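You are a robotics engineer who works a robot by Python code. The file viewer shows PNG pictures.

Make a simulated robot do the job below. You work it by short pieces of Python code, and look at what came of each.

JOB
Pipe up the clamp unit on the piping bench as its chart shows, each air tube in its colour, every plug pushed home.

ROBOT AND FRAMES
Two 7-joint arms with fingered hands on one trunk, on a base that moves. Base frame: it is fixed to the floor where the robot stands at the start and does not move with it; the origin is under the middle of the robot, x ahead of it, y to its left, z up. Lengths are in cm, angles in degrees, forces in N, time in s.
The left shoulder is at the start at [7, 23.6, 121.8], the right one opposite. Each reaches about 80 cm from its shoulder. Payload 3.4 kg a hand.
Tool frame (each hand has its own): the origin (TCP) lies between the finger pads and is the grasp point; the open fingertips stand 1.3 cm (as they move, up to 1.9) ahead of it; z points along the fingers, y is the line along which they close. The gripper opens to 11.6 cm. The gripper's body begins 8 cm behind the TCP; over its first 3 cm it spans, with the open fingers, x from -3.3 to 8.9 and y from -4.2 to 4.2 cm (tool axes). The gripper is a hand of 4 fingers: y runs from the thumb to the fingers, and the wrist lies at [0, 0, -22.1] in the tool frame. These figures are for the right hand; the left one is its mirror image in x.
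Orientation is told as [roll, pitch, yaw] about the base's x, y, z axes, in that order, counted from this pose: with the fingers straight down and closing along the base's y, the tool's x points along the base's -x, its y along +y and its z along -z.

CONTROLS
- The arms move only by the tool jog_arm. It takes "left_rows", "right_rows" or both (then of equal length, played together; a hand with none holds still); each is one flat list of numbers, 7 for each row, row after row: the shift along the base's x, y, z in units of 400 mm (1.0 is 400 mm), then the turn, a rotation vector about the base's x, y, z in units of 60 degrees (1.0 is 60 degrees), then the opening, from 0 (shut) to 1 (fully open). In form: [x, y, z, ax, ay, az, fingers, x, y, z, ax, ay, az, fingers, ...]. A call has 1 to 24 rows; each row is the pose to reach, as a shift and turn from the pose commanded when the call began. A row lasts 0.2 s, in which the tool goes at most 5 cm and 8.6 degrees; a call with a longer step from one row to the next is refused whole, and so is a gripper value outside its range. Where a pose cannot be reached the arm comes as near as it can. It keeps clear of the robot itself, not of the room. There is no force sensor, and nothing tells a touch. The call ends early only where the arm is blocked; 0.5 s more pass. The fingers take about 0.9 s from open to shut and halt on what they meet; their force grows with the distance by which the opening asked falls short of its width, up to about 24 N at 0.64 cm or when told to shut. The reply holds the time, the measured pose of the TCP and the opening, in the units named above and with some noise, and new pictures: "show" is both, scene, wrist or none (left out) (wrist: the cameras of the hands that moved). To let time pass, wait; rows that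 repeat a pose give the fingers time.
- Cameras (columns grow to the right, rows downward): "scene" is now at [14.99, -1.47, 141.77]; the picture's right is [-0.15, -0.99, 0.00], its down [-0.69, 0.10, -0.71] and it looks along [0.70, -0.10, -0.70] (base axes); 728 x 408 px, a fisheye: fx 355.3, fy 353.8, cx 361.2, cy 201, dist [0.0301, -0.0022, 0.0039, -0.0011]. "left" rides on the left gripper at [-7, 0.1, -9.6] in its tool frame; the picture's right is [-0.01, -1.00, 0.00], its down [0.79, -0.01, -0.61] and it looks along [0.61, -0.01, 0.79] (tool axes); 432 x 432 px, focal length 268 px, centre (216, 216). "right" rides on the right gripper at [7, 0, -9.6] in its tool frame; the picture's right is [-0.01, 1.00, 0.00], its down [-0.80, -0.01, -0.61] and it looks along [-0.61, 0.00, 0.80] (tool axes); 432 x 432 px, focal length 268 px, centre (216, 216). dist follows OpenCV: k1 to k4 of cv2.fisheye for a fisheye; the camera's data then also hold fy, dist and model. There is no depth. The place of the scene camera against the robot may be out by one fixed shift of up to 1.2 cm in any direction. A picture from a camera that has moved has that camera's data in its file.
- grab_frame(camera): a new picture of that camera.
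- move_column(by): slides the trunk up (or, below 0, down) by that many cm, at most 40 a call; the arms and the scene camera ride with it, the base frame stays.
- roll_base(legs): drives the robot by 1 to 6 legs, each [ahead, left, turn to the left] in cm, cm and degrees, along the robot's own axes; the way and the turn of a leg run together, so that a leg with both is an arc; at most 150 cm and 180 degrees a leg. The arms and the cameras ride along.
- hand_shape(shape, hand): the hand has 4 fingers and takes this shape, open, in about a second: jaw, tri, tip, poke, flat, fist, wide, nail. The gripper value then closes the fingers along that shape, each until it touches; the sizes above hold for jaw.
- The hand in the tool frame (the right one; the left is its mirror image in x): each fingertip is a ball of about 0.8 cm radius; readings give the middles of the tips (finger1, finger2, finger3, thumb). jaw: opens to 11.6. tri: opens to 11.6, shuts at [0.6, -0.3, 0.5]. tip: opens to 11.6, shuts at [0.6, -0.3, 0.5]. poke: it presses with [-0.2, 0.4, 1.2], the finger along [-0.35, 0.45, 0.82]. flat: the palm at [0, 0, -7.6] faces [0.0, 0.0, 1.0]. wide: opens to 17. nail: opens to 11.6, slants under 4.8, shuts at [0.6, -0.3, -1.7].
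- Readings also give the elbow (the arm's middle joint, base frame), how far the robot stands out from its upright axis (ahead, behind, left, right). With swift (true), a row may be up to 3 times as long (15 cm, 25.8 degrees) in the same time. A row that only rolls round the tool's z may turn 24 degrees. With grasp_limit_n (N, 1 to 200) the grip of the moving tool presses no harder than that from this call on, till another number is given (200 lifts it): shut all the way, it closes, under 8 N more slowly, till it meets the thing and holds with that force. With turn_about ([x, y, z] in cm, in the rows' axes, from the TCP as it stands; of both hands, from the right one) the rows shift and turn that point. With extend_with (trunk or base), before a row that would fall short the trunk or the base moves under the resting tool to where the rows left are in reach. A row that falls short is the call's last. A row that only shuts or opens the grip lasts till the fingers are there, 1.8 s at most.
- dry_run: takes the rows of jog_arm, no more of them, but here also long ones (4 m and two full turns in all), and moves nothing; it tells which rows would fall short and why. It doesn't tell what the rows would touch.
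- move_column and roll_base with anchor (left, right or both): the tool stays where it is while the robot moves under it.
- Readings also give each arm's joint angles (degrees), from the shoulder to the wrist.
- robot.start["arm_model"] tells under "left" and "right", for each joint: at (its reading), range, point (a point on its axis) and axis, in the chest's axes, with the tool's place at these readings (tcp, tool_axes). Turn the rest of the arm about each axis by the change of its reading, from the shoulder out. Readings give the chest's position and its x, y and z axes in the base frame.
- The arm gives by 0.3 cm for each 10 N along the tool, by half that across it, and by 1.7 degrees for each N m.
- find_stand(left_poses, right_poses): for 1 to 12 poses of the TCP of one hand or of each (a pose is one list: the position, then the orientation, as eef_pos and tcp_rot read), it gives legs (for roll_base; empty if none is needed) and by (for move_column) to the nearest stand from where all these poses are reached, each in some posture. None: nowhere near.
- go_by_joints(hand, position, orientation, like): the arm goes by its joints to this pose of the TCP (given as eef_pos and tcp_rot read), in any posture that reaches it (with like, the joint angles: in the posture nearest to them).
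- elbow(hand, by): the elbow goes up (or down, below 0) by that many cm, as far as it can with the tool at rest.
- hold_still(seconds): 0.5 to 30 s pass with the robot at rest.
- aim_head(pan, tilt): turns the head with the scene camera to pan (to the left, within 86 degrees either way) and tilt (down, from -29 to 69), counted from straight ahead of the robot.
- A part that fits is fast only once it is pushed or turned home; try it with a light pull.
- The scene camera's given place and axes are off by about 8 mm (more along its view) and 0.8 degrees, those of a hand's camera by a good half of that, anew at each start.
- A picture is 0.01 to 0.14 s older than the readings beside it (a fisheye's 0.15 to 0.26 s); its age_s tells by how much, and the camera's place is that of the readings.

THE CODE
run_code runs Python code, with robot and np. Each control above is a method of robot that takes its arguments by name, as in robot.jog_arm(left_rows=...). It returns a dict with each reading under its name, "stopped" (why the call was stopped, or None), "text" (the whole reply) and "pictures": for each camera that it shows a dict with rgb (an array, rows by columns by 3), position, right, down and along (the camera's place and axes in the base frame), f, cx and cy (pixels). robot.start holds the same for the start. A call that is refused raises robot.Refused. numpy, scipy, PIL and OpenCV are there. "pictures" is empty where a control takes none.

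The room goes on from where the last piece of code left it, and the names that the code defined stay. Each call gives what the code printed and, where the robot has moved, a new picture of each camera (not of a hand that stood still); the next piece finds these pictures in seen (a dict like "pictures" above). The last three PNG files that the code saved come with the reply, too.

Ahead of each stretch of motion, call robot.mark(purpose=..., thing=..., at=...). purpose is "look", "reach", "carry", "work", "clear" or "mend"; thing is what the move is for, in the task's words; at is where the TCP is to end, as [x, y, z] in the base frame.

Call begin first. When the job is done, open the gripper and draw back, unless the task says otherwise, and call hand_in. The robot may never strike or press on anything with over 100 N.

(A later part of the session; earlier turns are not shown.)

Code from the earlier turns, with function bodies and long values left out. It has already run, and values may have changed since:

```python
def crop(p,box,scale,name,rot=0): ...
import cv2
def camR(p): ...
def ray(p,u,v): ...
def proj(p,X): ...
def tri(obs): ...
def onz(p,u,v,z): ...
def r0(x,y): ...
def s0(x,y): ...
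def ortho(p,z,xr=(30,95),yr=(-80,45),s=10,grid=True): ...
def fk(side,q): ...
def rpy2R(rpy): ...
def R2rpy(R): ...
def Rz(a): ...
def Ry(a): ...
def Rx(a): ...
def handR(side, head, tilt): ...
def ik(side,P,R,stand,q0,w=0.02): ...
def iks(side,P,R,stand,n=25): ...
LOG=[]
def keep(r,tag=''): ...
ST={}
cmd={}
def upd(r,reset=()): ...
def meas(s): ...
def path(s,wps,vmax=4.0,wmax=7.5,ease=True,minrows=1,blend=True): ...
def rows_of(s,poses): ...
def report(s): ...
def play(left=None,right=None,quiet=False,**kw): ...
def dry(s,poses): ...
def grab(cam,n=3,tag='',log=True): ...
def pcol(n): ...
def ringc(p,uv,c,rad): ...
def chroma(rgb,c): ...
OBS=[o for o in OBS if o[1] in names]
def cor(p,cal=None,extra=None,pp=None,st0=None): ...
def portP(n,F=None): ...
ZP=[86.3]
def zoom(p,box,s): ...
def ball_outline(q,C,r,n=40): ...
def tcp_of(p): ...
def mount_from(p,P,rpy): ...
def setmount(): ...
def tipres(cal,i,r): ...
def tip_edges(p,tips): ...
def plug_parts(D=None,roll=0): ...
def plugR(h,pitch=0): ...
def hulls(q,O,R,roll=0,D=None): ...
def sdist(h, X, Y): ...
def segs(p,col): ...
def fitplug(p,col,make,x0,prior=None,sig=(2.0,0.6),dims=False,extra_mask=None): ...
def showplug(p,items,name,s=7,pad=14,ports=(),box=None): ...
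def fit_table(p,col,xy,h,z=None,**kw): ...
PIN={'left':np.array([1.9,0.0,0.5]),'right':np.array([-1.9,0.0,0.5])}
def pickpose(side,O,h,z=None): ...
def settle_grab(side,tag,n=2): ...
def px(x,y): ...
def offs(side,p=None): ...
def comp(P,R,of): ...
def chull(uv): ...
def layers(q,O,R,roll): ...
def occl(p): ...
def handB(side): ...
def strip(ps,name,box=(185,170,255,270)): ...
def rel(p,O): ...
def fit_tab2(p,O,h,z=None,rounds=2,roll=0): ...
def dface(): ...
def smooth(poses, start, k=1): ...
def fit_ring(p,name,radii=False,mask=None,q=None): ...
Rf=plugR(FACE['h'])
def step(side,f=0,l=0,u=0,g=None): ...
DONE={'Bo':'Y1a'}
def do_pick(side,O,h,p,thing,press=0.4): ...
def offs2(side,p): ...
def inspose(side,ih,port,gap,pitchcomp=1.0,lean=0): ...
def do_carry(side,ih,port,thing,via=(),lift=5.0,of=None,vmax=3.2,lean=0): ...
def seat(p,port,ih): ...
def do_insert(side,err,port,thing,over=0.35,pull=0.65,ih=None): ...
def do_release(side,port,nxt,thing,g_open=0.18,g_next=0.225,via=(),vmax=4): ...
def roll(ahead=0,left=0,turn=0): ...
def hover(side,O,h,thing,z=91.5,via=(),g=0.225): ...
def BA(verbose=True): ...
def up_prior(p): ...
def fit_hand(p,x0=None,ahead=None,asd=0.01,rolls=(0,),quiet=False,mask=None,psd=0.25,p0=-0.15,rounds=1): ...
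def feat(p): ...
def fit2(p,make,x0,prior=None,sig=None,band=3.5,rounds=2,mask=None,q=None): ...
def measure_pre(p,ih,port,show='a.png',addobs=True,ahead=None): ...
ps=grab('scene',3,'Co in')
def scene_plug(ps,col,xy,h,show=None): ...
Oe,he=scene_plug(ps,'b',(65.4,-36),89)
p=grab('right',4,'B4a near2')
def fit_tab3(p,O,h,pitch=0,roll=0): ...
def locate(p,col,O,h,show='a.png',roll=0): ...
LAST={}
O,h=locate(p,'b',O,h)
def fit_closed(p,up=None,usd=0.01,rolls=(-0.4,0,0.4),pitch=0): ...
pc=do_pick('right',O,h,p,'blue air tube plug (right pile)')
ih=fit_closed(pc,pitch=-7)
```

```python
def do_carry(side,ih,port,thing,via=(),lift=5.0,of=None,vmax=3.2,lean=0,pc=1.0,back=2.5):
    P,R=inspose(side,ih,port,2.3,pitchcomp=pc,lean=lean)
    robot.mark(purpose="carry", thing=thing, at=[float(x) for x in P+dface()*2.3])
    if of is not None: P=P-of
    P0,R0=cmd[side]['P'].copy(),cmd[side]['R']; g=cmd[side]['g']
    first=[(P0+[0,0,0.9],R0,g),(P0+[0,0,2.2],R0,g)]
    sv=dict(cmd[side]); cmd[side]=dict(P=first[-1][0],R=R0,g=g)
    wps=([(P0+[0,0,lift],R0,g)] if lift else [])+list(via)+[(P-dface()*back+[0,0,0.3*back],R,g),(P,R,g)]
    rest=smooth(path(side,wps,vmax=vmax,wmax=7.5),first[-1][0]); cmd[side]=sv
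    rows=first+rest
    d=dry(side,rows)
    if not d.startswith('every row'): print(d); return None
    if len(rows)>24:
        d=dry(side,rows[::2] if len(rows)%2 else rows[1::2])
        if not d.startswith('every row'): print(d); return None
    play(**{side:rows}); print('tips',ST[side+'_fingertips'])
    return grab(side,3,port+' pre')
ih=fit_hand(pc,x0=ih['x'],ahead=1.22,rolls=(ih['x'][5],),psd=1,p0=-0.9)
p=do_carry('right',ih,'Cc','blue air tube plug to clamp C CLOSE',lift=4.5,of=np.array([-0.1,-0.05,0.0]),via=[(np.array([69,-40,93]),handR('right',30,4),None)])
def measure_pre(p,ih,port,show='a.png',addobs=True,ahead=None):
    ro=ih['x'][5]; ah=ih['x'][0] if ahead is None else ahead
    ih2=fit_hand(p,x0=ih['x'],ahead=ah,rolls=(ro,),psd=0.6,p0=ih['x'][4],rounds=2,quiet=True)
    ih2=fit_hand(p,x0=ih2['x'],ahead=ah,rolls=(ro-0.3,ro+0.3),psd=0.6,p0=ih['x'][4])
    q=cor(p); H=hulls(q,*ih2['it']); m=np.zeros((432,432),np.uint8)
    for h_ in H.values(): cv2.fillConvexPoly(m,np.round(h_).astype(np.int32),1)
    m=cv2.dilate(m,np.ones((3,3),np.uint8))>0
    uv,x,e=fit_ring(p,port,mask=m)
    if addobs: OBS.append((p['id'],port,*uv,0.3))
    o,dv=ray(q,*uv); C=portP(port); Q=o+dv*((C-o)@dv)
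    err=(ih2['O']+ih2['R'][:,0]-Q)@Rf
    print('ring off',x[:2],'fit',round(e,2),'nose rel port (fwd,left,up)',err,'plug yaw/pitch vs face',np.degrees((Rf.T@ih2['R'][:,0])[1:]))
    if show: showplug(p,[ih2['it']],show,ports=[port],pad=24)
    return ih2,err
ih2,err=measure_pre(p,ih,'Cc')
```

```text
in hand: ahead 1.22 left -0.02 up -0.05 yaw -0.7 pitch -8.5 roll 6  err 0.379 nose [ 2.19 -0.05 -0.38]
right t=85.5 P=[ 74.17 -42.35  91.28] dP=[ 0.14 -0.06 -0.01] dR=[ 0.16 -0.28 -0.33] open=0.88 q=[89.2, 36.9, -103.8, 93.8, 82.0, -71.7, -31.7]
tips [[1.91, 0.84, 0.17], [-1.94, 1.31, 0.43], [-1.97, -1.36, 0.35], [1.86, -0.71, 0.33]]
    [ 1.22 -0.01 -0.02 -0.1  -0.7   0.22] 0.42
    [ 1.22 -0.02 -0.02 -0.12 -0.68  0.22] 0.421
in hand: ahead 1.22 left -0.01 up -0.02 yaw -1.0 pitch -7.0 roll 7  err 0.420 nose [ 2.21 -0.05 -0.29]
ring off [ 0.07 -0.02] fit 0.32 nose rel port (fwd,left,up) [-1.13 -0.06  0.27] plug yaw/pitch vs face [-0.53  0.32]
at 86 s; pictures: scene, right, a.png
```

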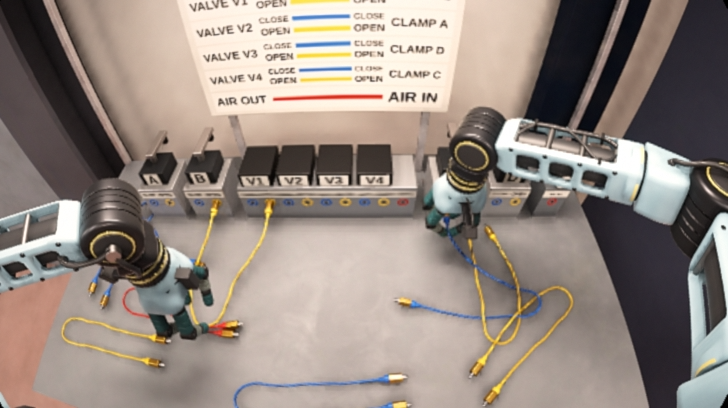

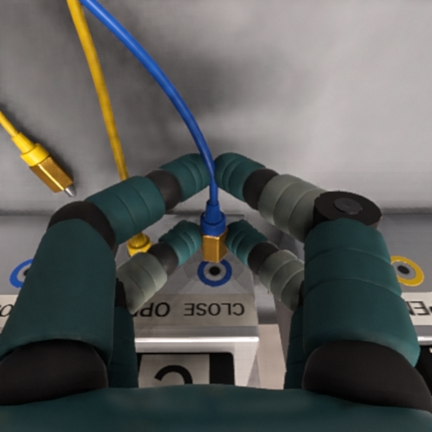

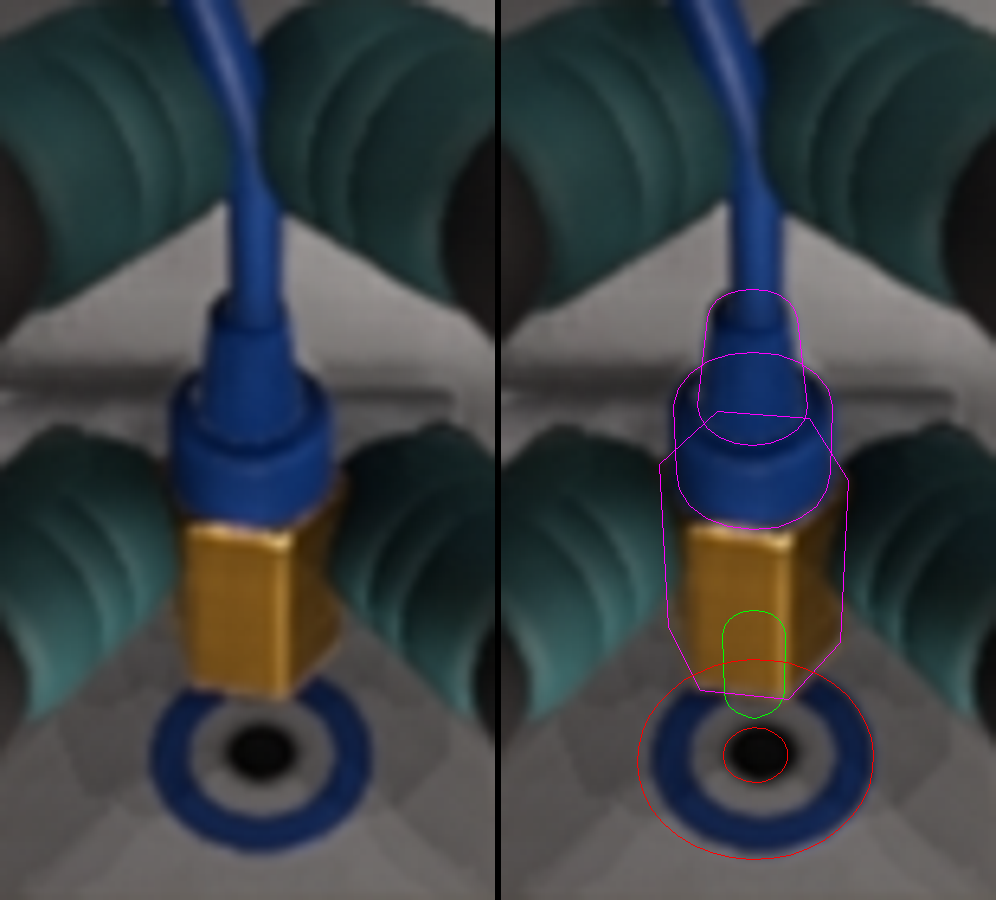

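```python
ok=do_insert('right',err,'Cc','blue plug into clamp C CLOSE',ih=ih2); print(ok)
ps=grab('scene',3,'Cc in')
ortho(cor(ps),ZP[0]-0.3,xr=(38,88),yr=(-78,-10),s=18).save('o.png')
```

```text
right t=88.0 P=[ 76.19 -42.5   91.01] dP=[-0.32 -0.06 -0.01] dR=[ 0.18 -0.08 -0.13] open=0.9 q=[87.9, 33.5, -102.9, 86.7, 83.1, -71.5, -35.5]
gap when pushed 0.21
NOT HOME
False
at 88 s; pictures: scene, right, a.png, o.png
```

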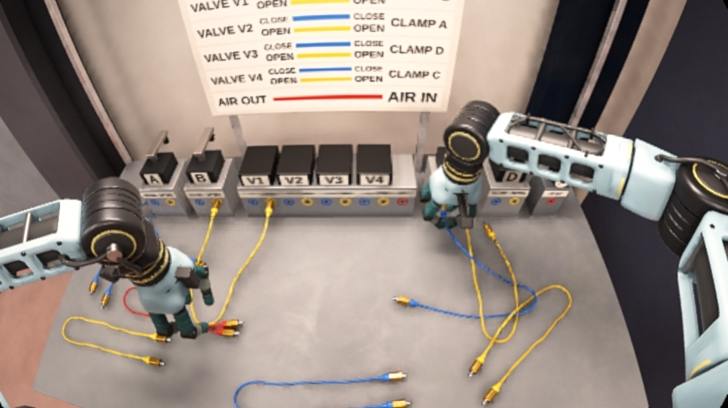

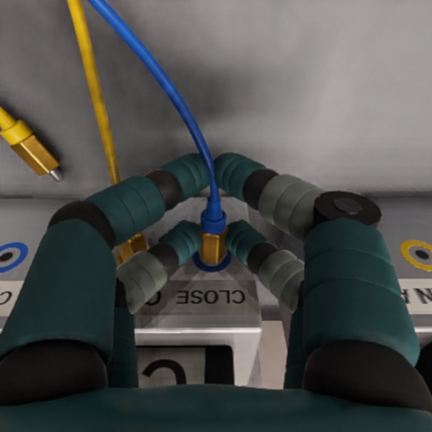

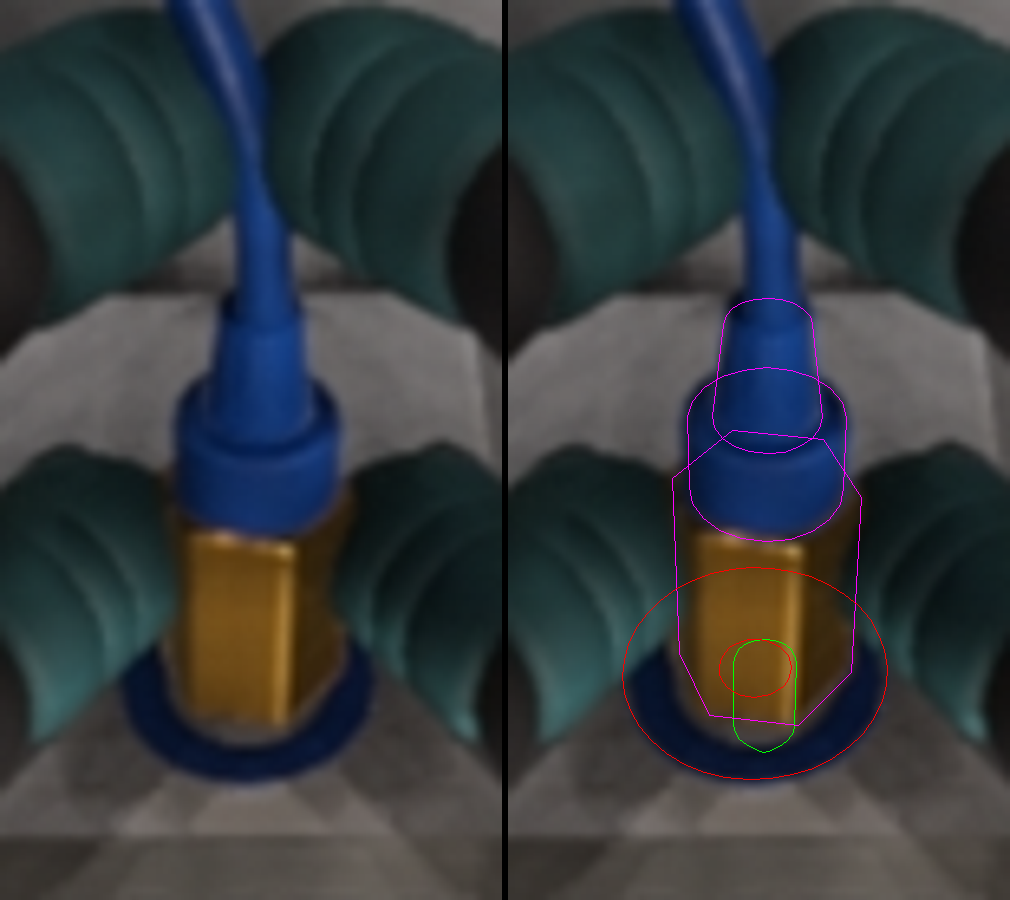

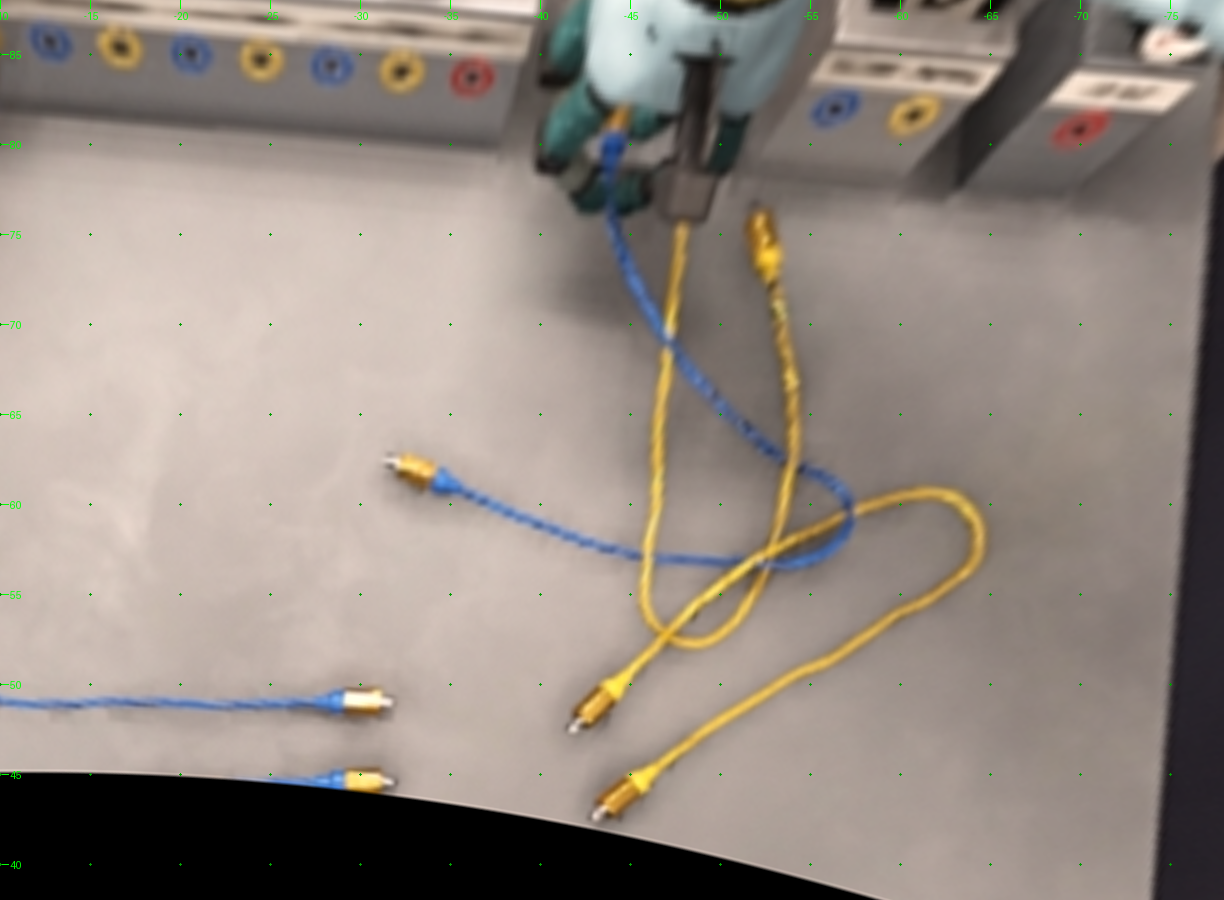

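```python
p0=LOG[-2]
play(right=[step('right',0.18),step('right',0.36)]); p1=grab('right',3,'Cc home2')
g1,it=seat(p1,'Cc',ih2); print(g1)
strip([p0,p1],'a.png',box=(175,180,255,300))
```

```text
right t=88.9 P=[ 76.34 -42.44  91.06] dP=[-0.52  0.03  0.04] dR=[ 0.18 -0.08 -0.13] open=0.9 q=[87.8, 33.0, -102.7, 85.6, 83.4, -71.7, -36.1]
-0.10999999999999988
at 89 s; pictures: scene, a.png
```

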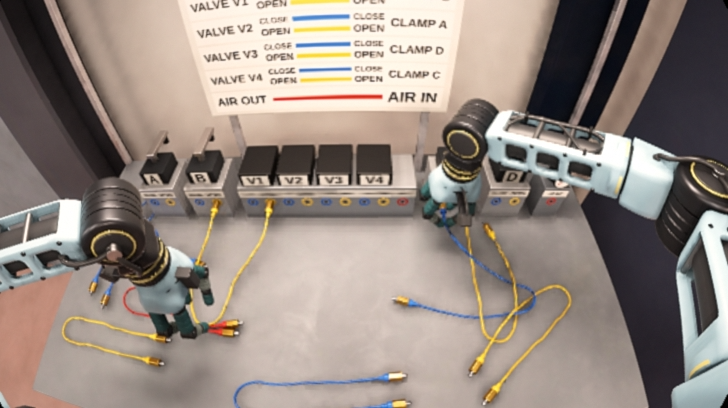

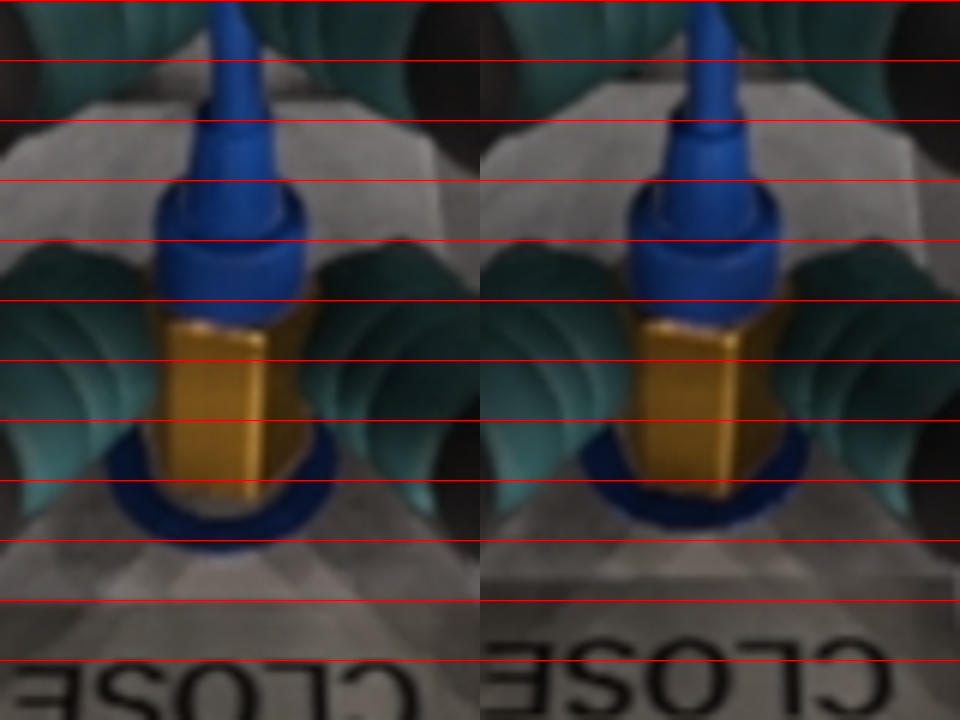

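```python
play(right=[step('right',-0.45),step('right',-0.85)]); p2=grab('right',3,'Cc pull')
print(seat(p2,'Cc',ih2)[0]); strip([p1,p2],'a.png',box=(175,180,255,300))
q=cor(p2); X=onz(q,50,170,ZP[0]); print(X)
Oe,he=locate(p2,'y',X,10,show='b.png')
print((Oe-portP('Dc'))@Rf)
```

```text
right t=90.0 P=[ 76.17 -42.38  91.06] dP=[0.15 0.02 0.04] dR=[ 0.16 -0.38 -0.23] open=0.75 q=[88.1, 34.3, -102.7, 88.3, 82.4, -71.6, -34.6]
-0.08999999999999986
[ 76.23 -52.13  86.64]
plug [ 76.04 -52.05  86.64] heading 13.3 pitch -1.8 roll 2 err 0.408 rel [-1.93 -9.6  -4.16] [np.float64(-2.0), np.float64(-1.8)]
[-2.55  1.54 -4.3 ]
at 90 s; pictures: scene, a.png, b.png
```

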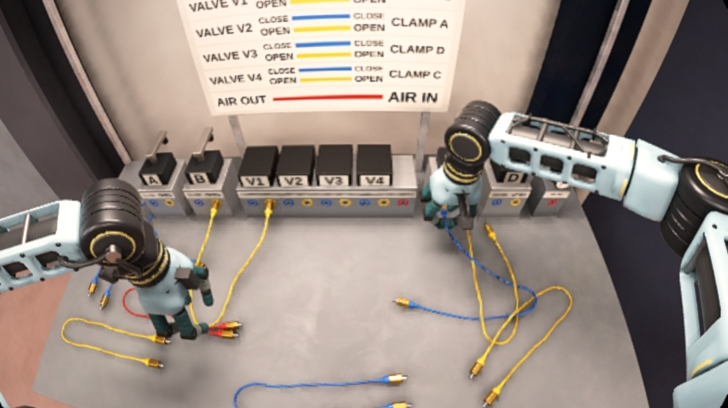

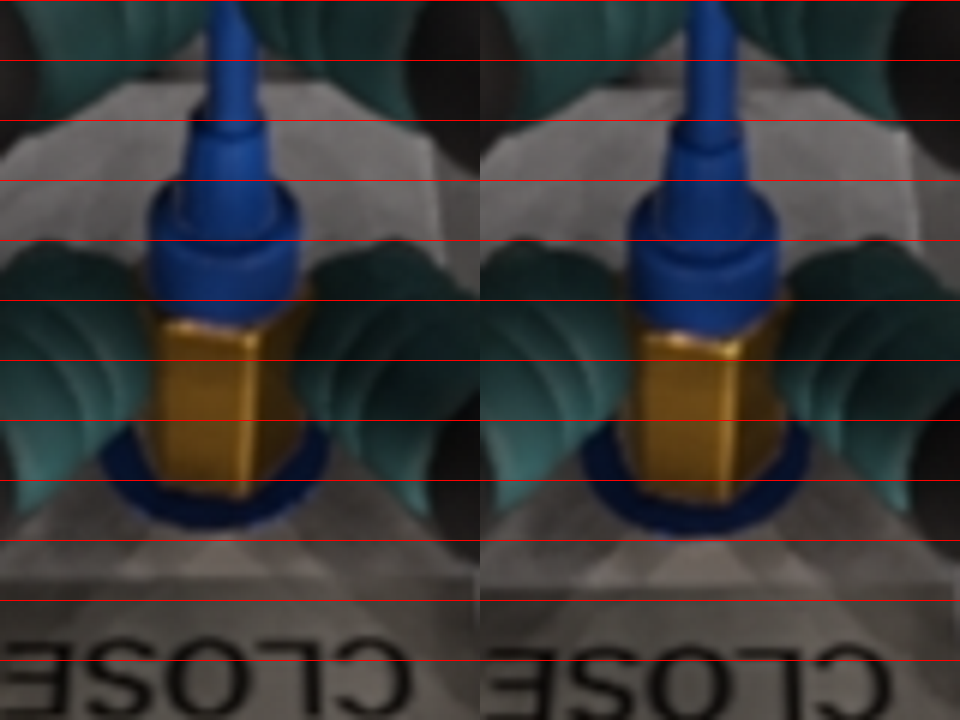

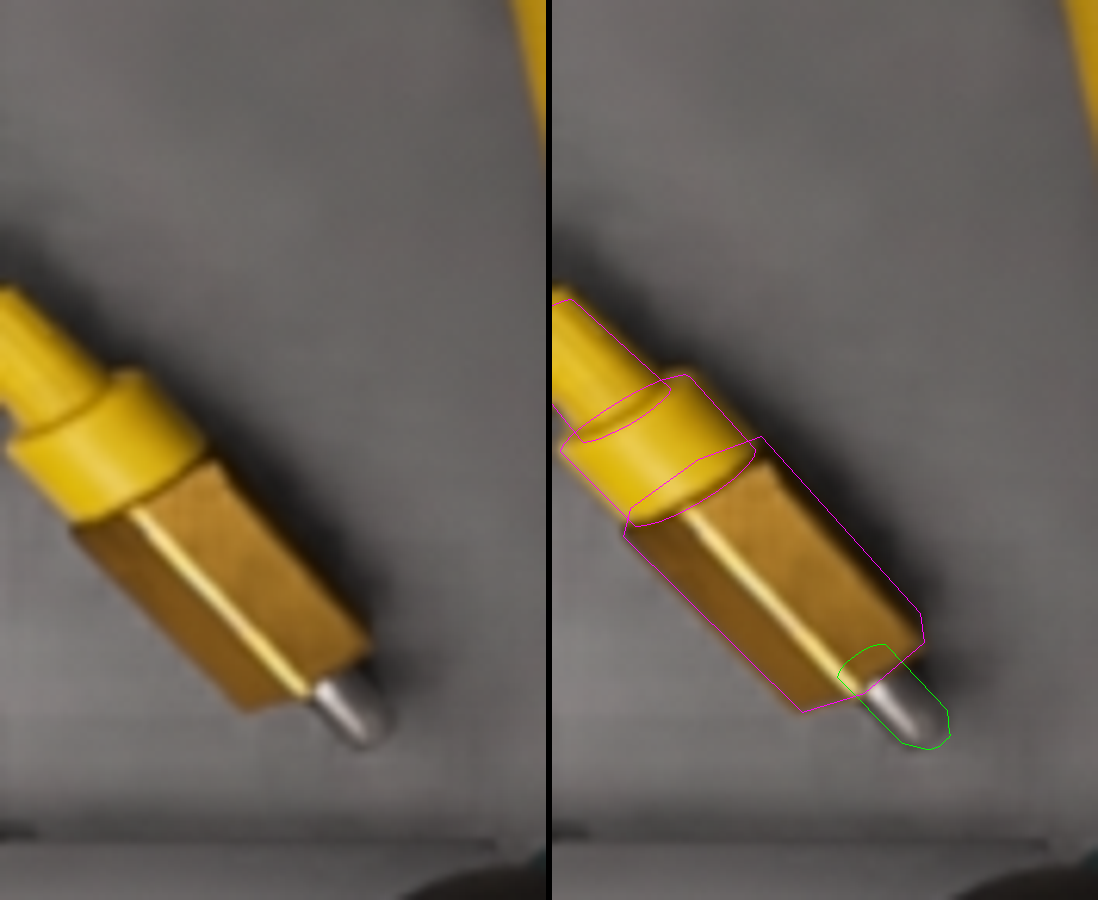

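```python
DONE['Cc']='B4a'
def tool_pt(p,uv,xt):
    P,R=tcp_of(p); o,d=ray(cor(p),*uv); o=R.T@(o-P); d=R.T@d
    return o+d*(xt-o[0])/d[0]
print('open2.6', [tool_pt(LOG[9],uv,-1.9) for uv in [(166,163),(143,176),(54,207),(296,180),(378,222),(60,360)]])
print('front', [tool_pt(LOG[9],uv,1.9) for uv in [(153,247),(110,290),(283,250),(325,290)]])
print('closed', [tool_pt(LOG[19],uv,1.9) for uv in [(168,248),(128,290),(264,250),(305,290)]])
# block heights
p=LOG[25]; q=cor(p)
def on_face(p,uv,off=0):
    o,d=ray(cor(p),*uv); C=portP('Bo')+Rf[:,0]*off; X=o+d*((C-o)@Rf[:,0])/(d@Rf[:,0]); return (X-portP('Bo'))@Rf
print('top edge of block B',on_face(p,(116+400/4,140+605/4)),'left/right',on_face(p,(116+243/4,140+600/4)),'bottom',on_face(p,(116+400/4,140+252/4)))
```

```text
open2.6 [array([-1.9 ,  2.13,  0.27]), array([-1.9 ,  2.84, -0.82]), array([-1.9 ,  5.23, -2.85]), array([-1.9 , -2.9 , -1.05]), array([-1.9 , -4.78, -3.53]), array([-1.9 ,  2.91, -7.53])]
front [array([ 1.9 ,  2.99, -0.75]), array([ 1.9 ,  4.24, -3.17]), array([ 1.9 , -3.06, -0.91]), array([ 1.9 , -4.29, -3.14])]
closed [array([ 1.9 ,  2.28, -0.81]), array([ 1.9 ,  3.53, -3.17]), array([ 1.9 , -2.18, -0.91]), array([ 1.9 , -3.49, -3.14])]
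top edge of block B [-0.    0.1   3.99] left/right [-0.   -2.09  3.96] bottom [ 0.    0.15 -4.6 ]
at 90 s; pictures: none, as the robot has not moved
```

```python
Ph,Rh=pickpose('right',Oe,he,z=92.3)
pr=do_release('right','Cc',(Ph,Rh),'second plug of the yellow air tube',via=[(np.array([73.3,-46,95.3]),handR('right',3,2),None),(Ph+[0,0.3,2.5],Rh,None)],g_next=0.215,vmax=3)
crop(pr,(96,140,316,340),4,'b.png')
p=grab('right',4,'Y4b near'); O,h=locate(p,'y',Oe,he)
```

```text
right t=93.2 P=[ 72.86 -52.94  92.44] dP=[ 0.05 -0.13  0.14] dR=[-0.02  0.1  -0.03] open=2.37 q=[90.3, 49.0, -103.1, 90.1, 90.3, -77.1, -67.2]
plug [ 76.04 -51.72  86.64] heading 13.7 pitch -0.2 roll 1 err 0.256 rel [ 1.5   0.24 -5.51] [np.float64(-0.2), np.float64(-0.8)]
at 93 s; pictures: scene, right, b.png, a.png
```

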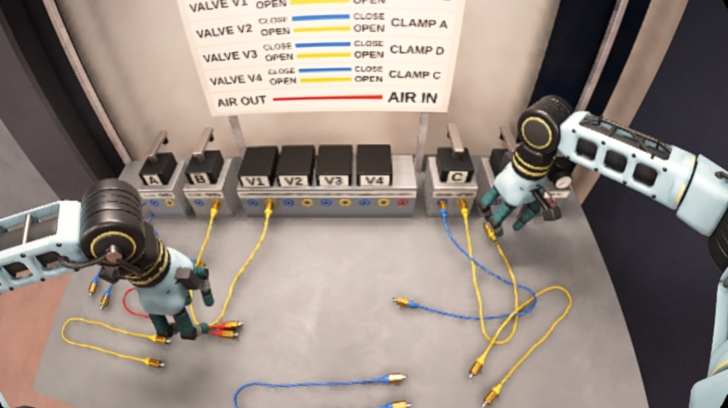

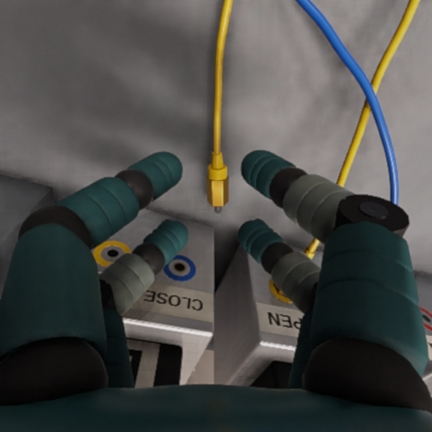

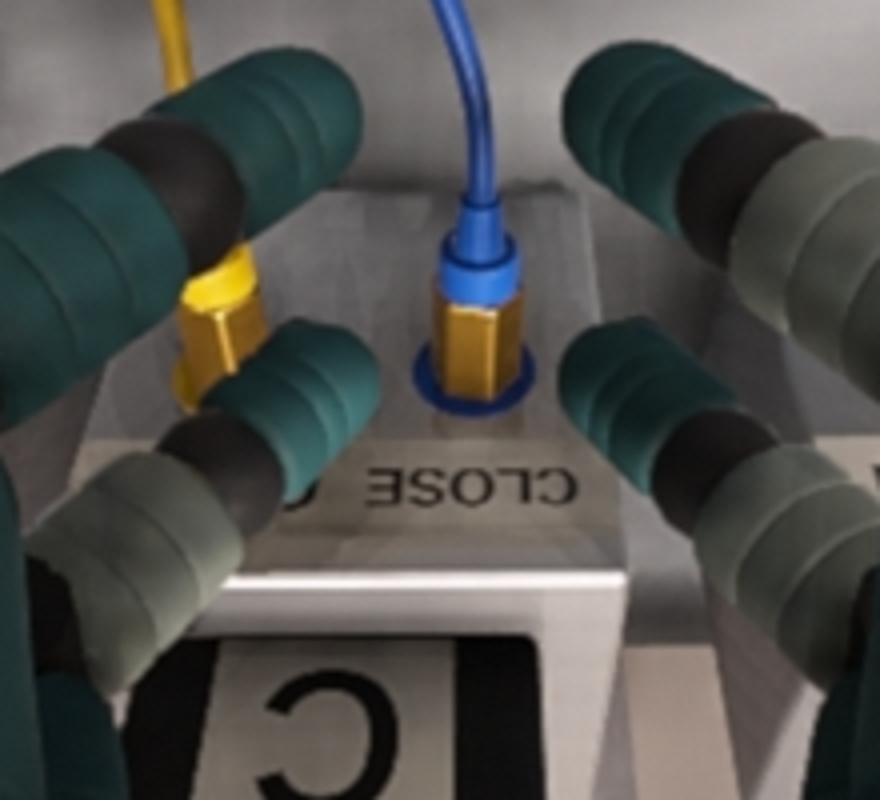

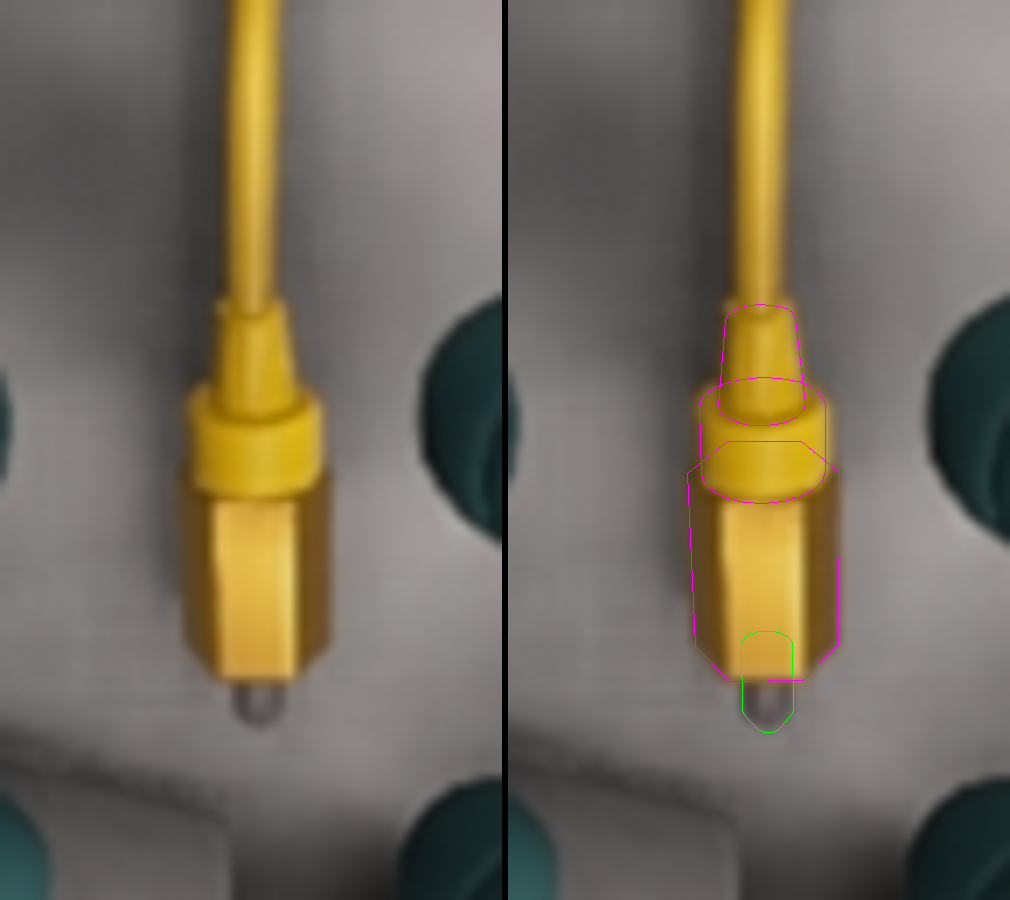

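```python
pc=do_pick('right',O,h,p,'second plug of the yellow air tube')
ih=fit_closed(pc,pitch=0); print('from hover',rel(pc,O)); showplug(pc,[ih['it']],'a.png',pad=24)
```

```text
right t=95.2 P=[ 72.91 -52.53  87.31] dP=[0.09 0.03 0.69] dR=[-0.22 -0.37  0.06] open=1.07 q=[84.2, 46.4, -104.1, 86.5, 86.3, -71.2, -67.4]
tips [[1.91, 1.28, 0.42], [-1.88, 1.41, 0.54], [-1.94, -1.45, 0.49], [1.76, -1.17, 0.4]]
up by height -0.29 by tips -0.21 [ 72.87 -52.61  87.56]
closed: ahead 1.22 left -0.02 up -0.24 yaw -0.3 pitch -0.2 roll 2  err 0.300
from hover [ 1.39  0.12 -0.45]
at 95 s; pictures: scene, right, a.png
```

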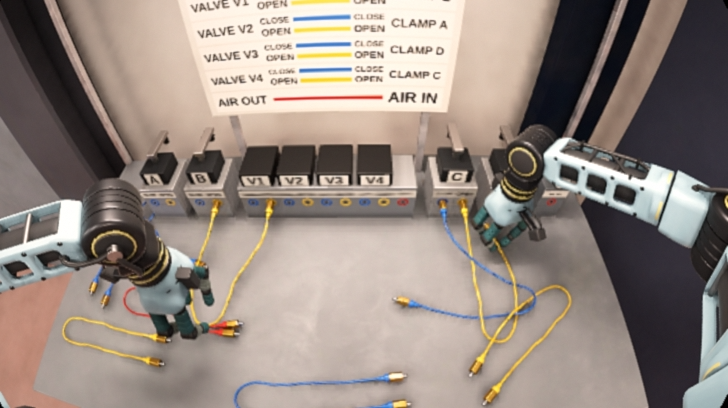

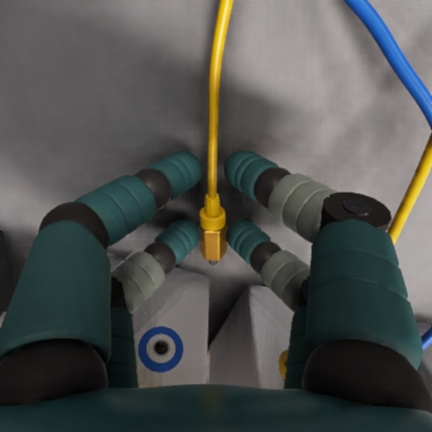

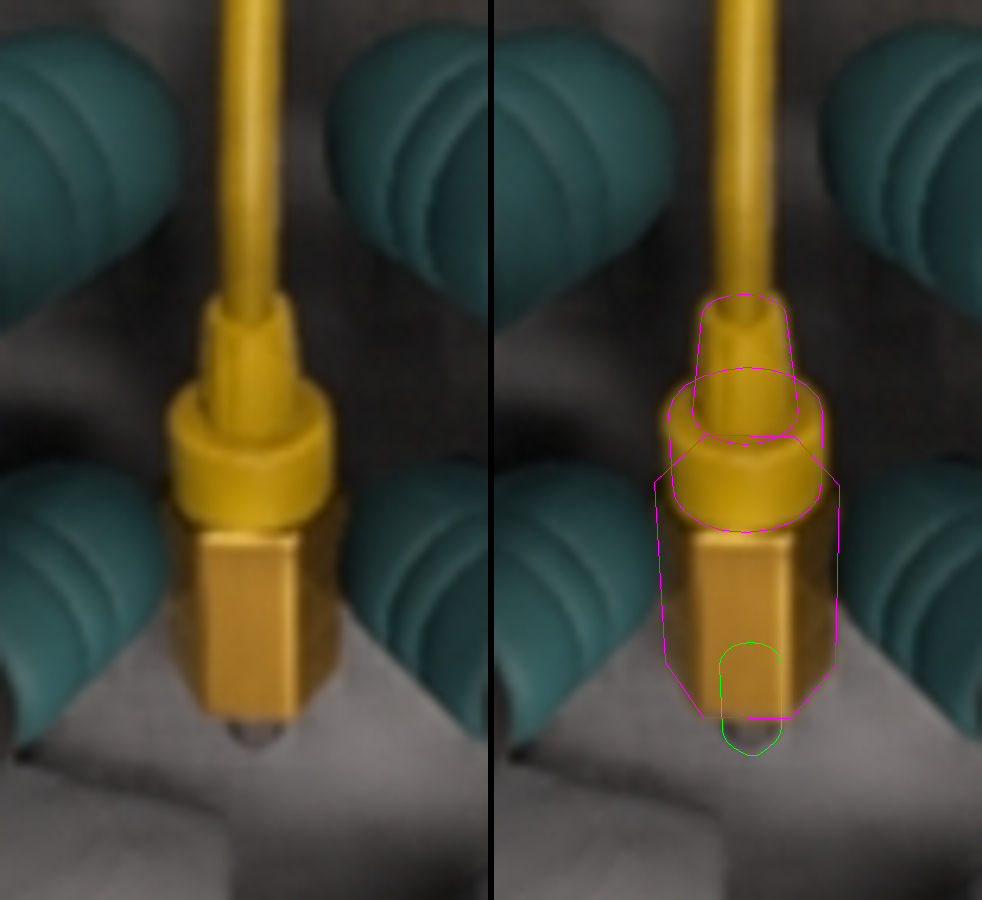

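```python
def do_carry(side,ih,port,thing,via=(),lift=5.0,of=None,vmax=3.2,lean=0,pc=1.0,back=2.5,first=None):
    P,R=inspose(side,ih,port,2.3,pitchcomp=pc,lean=lean)
    robot.mark(purpose="carry", thing=thing, at=[float(x) for x in P+dface()*2.3])
    if of is not None: P=P-of
    P0,R0=cmd[side]['P'].copy(),cmd[side]['R']; g=cmd[side]['g']
    pr=float(np.clip(meas(side)[0][2]-P0[2],0,1))
    if first is None: first=[(P0+[0,0,z],R0,g) for z in (pr*0.6,pr*0.85,pr+0.6,pr+1.8)]
    sv=dict(cmd[side]); cmd[side]=dict(P=first[-1][0],R=first[-1][1],g=g)
    wps=([(P0+[0,0,lift],R0,g)] if lift else [])+list(via)+[(P-dface()*back+[0,0,0.3*back],R,g),(P,R,g)]
    rest=smooth(path(side,wps,vmax=vmax,wmax=7.5),first[-1][0]); cmd[side]=sv
    rows=first+rest
    d=dry(side,rows if len(rows)<=24 else rows[::-1][::2][::-1])
    if not d.startswith('every row'): print(d); return None
    play(**{side:rows}); print('tips',ST[side+'_fingertips'])
    return grab(side,3,port+' pre')
def do_insert(side,err,port,thing,over=0.55,pull=0.8,ih=None):
    gap=-err[0]+1.0; l,u=-err[1],-err[2]
    robot.mark(purpose="work", thing=thing, at=[float(x) for x in step(side,gap,l,u)[0]])
    fs=[gap-1.65,gap-1.15,gap-0.7,gap-0.25,gap+0.2,gap+over]
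    play(**{side:[step(side,f,l,u) for f in fs]}); p1=grab(side,3,port+' home')
    g1,it=seat(p1,port,ih); print('gap when pushed %.2f'%g1)
    if g1>0.12: print('NOT HOME'); showplug(p1,[it],'a.png',ports=[port],pad=24); return False
    play(**{side:[step(side,-0.45),step(side,-pull)]}); p2=grab(side,3,port+' pull')
    g2,it=seat(p2,port,ih); print('gap when pulled %.2f'%g2)
    strip([p1,p2],'a.png',box=(175,180,255,300))
    return g2<0.12
ih=fit_hand(pc,x0=ih['x'],ahead=1.27,rolls=(ih['x'][5],),psd=1,p0=0)
R0_=cmd['right']['R']
p=do_carry('right',ih,'V4o','yellow air tube plug to valve V4 OPEN',lift=0,of=np.array([0,-0.05,0.0]),lean=1.5,pc=0,
   via=[(np.array([72.0,-52.6,93.0]),R0_,None),(np.array([71.0,-49.5,96.0]),handR('right',15,0),None),(np.array([71.0,-39,96.0]),handR('right',12,0),None)])
ih2,err=measure_pre(p,ih,'V4o')
```

```text
in hand: ahead 1.26 left -0.02 up -0.29 yaw -0.3 pitch 0.7 roll 2  err 0.307 nose [ 2.26 -0.04 -0.26]
right t=99.0 P=[ 74.76 -31.44  91.4 ] dP=[-0.11 -0.31 -0.24] dR=[ 0.02  0.1  -0.08] open=1.14 q=[88.5, 15.5, -102.5, 77.1, 90.2, -76.4, -28.5]
tips [[1.88, 0.9, 0.21], [-1.86, 1.3, 0.46], [-1.91, -1.13, 0.5], [1.92, -0.82, 0.19]]
    [ 1.27  0.03 -0.2  -0.09 -0.12  0.05] 0.364
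    [ 1.27  0.04 -0.2  -0.09 -0.13  0.05] 0.362
in hand: ahead 1.27 left 0.04 up -0.20 yaw -0.9 pitch -1.3 roll 2  err 0.362 nose [ 2.27  0.   -0.25]
ring off [ 0.06 -0.01] fit 0.34 nose rel port (fwd,left,up) [-1.43 -0.2  -0.06] plug yaw/pitch vs face [-0.7   0.37]
at 99 s; pictures: scene, right, a.png
```

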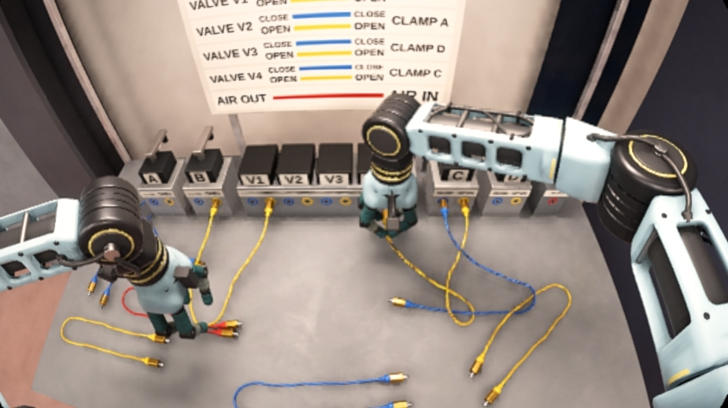

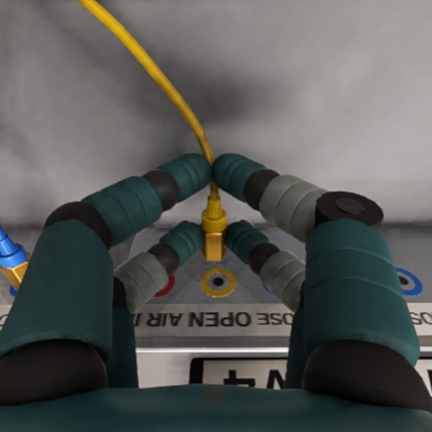

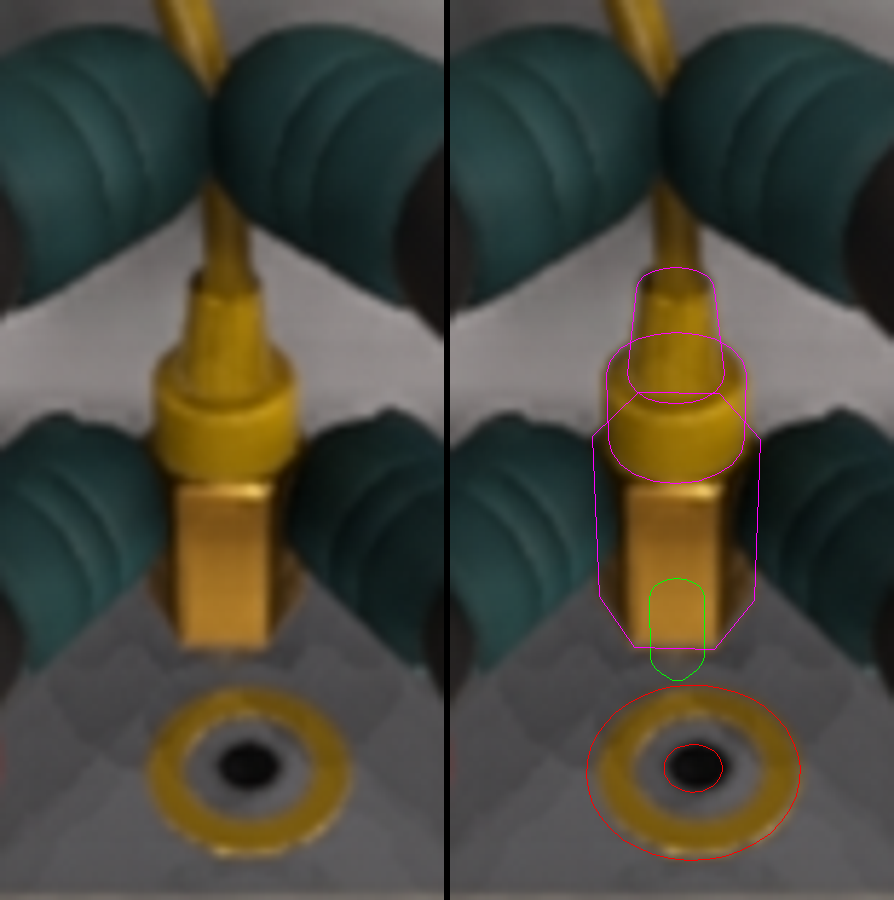

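```python
ok=do_insert('right',err,'V4o','yellow plug into valve V4 OPEN',ih=ih2); print(ok)
ps=grab('scene',3,'V4o in')
ortho(cor(ps),ZP[0]-0.3,xr=(38,88),yr=(-78,-10),s=18).save('o.png')
```

```text
right t=101.3 P=[ 77.07 -31.22  91.82] dP=[-0.78 -0.04  0.12] dR=[-0.16  0.41 -0.09] open=1.11 q=[87.3, 11.0, -101.1, 66.5, 91.3, -77.8, -34.6]
gap when pushed 0.32
NOT HOME
False
at 101 s; pictures: scene, right, a.png, o.png
```

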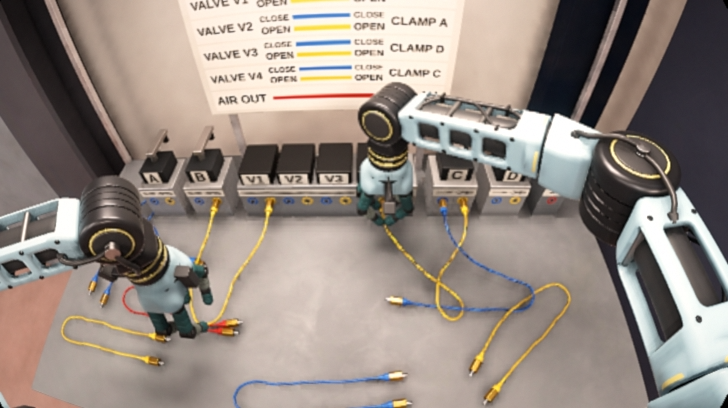

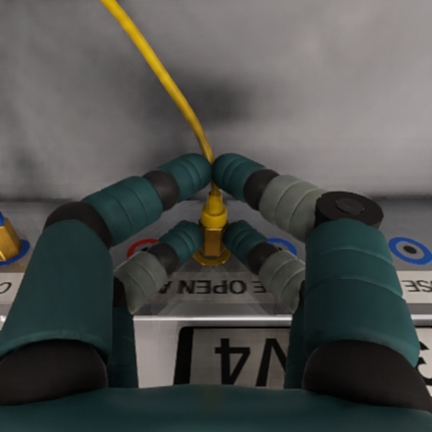

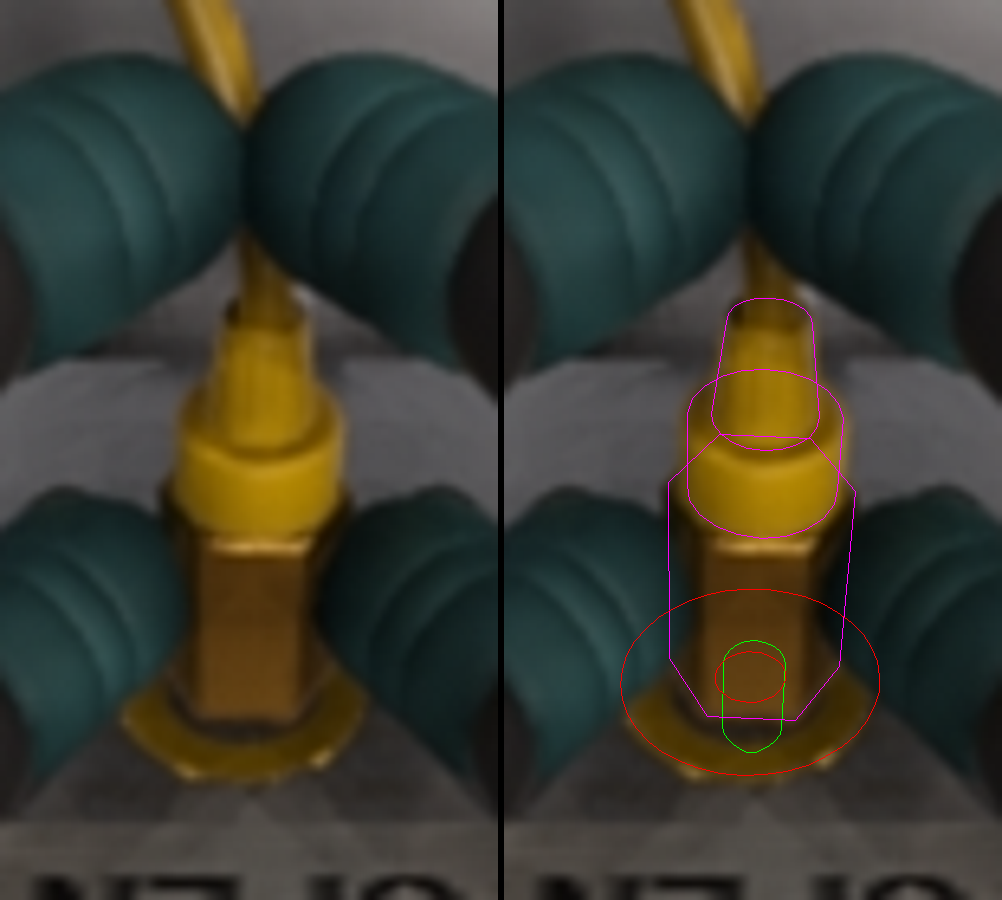

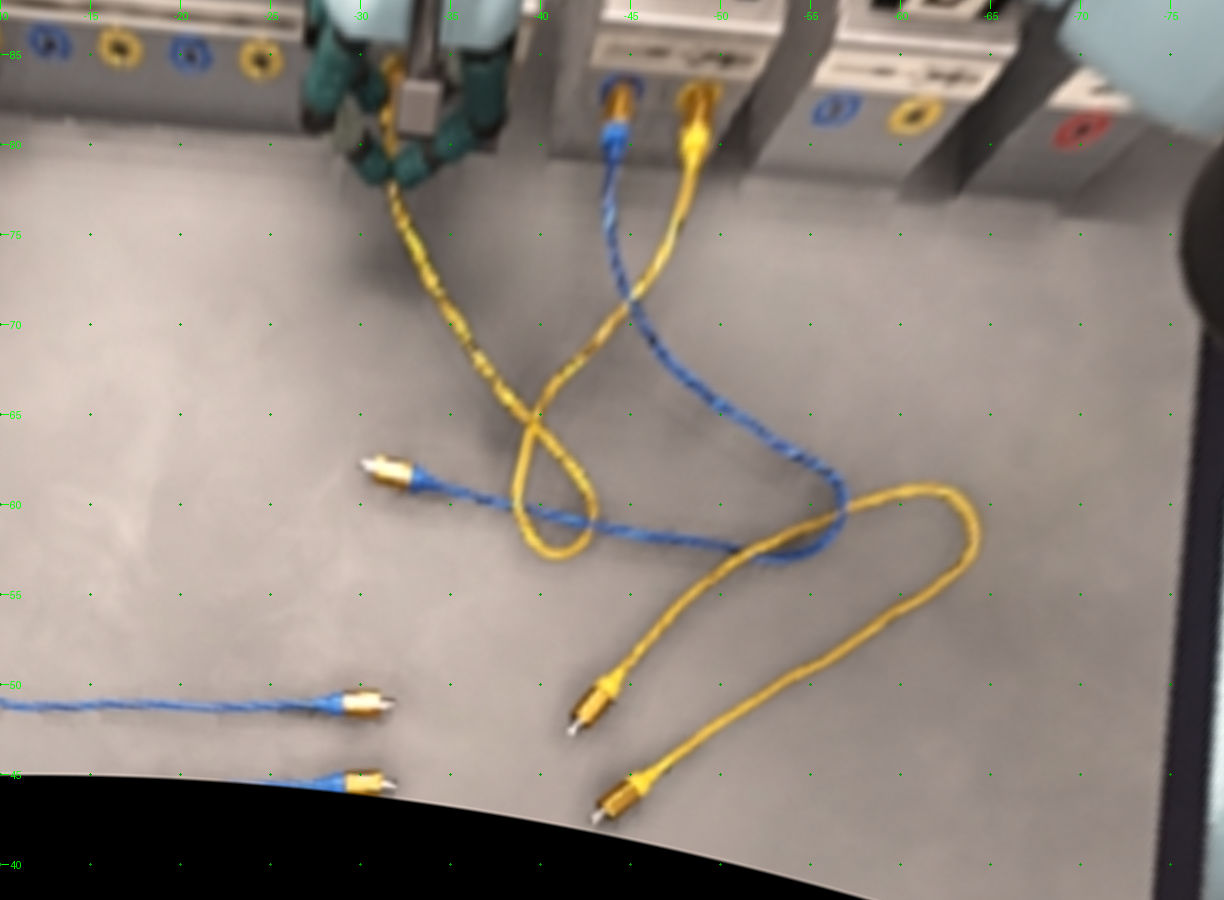

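```python
p1=[x for x in LOG if x['tag']=='V4o home'][-1]
i3=fit_hand(p1,x0=ih2['x'],ahead=1.27,rolls=(0,),psd=1)
i4=fit_hand(p1,x0=ih2['x'],ahead=1.1,rolls=(0,),psd=1)
for t in ('Bo home','V1o home','Co home','Cc home','Cc home2','V4o pre','V4o home'):
    x=[x for x in LOG if x['tag']==t][-1]; P_,R_=tcp_of(x); s_=x['cam']
    print(t,'pin rel port',(P_+R_@PIN[s_]-portP(t.split()[0]))@Rf)
print('cmd pin',(cmd['right']['P']+cmd['right']['R']@PIN['right']-portP('V4o'))@Rf)
print(ST['right_fingertips'])
strip([p,p1],'a.png',box=(175,180,255,310))
```

```text
in hand: ahead 1.27 left -0.03 up -0.35 yaw -3.9 pitch 2.1 roll 0  err 0.399 nose [ 2.26 -0.18 -0.27]
in hand: ahead 1.10 left -0.04 up -0.17 yaw -4.0 pitch 1.1 roll 0  err 0.393 nose [ 2.09 -0.18 -0.13]
Bo home pin rel port [-1.18  0.15  0.03]
V1o home pin rel port [-1.09 -0.02  0.05]
Co home pin rel port [-1.14  0.18  0.29]
Cc home pin rel port [-1.42  0.11  0.05]
Cc home2 pin rel port [-1.17  0.14 -0.05]
V4o pre pin rel port [-3.71 -0.15  0.11]
V4o home pin rel port [-1.34  0.11  0.51]
cmd pin [-0.6   0.28  0.3 ]
[[1.88, 0.9, 0.21], [-1.85, 1.19, 0.38], [-1.91, -1.13, 0.5], [1.92, -0.82, 0.19]]
at 101 s; pictures: a.png
```

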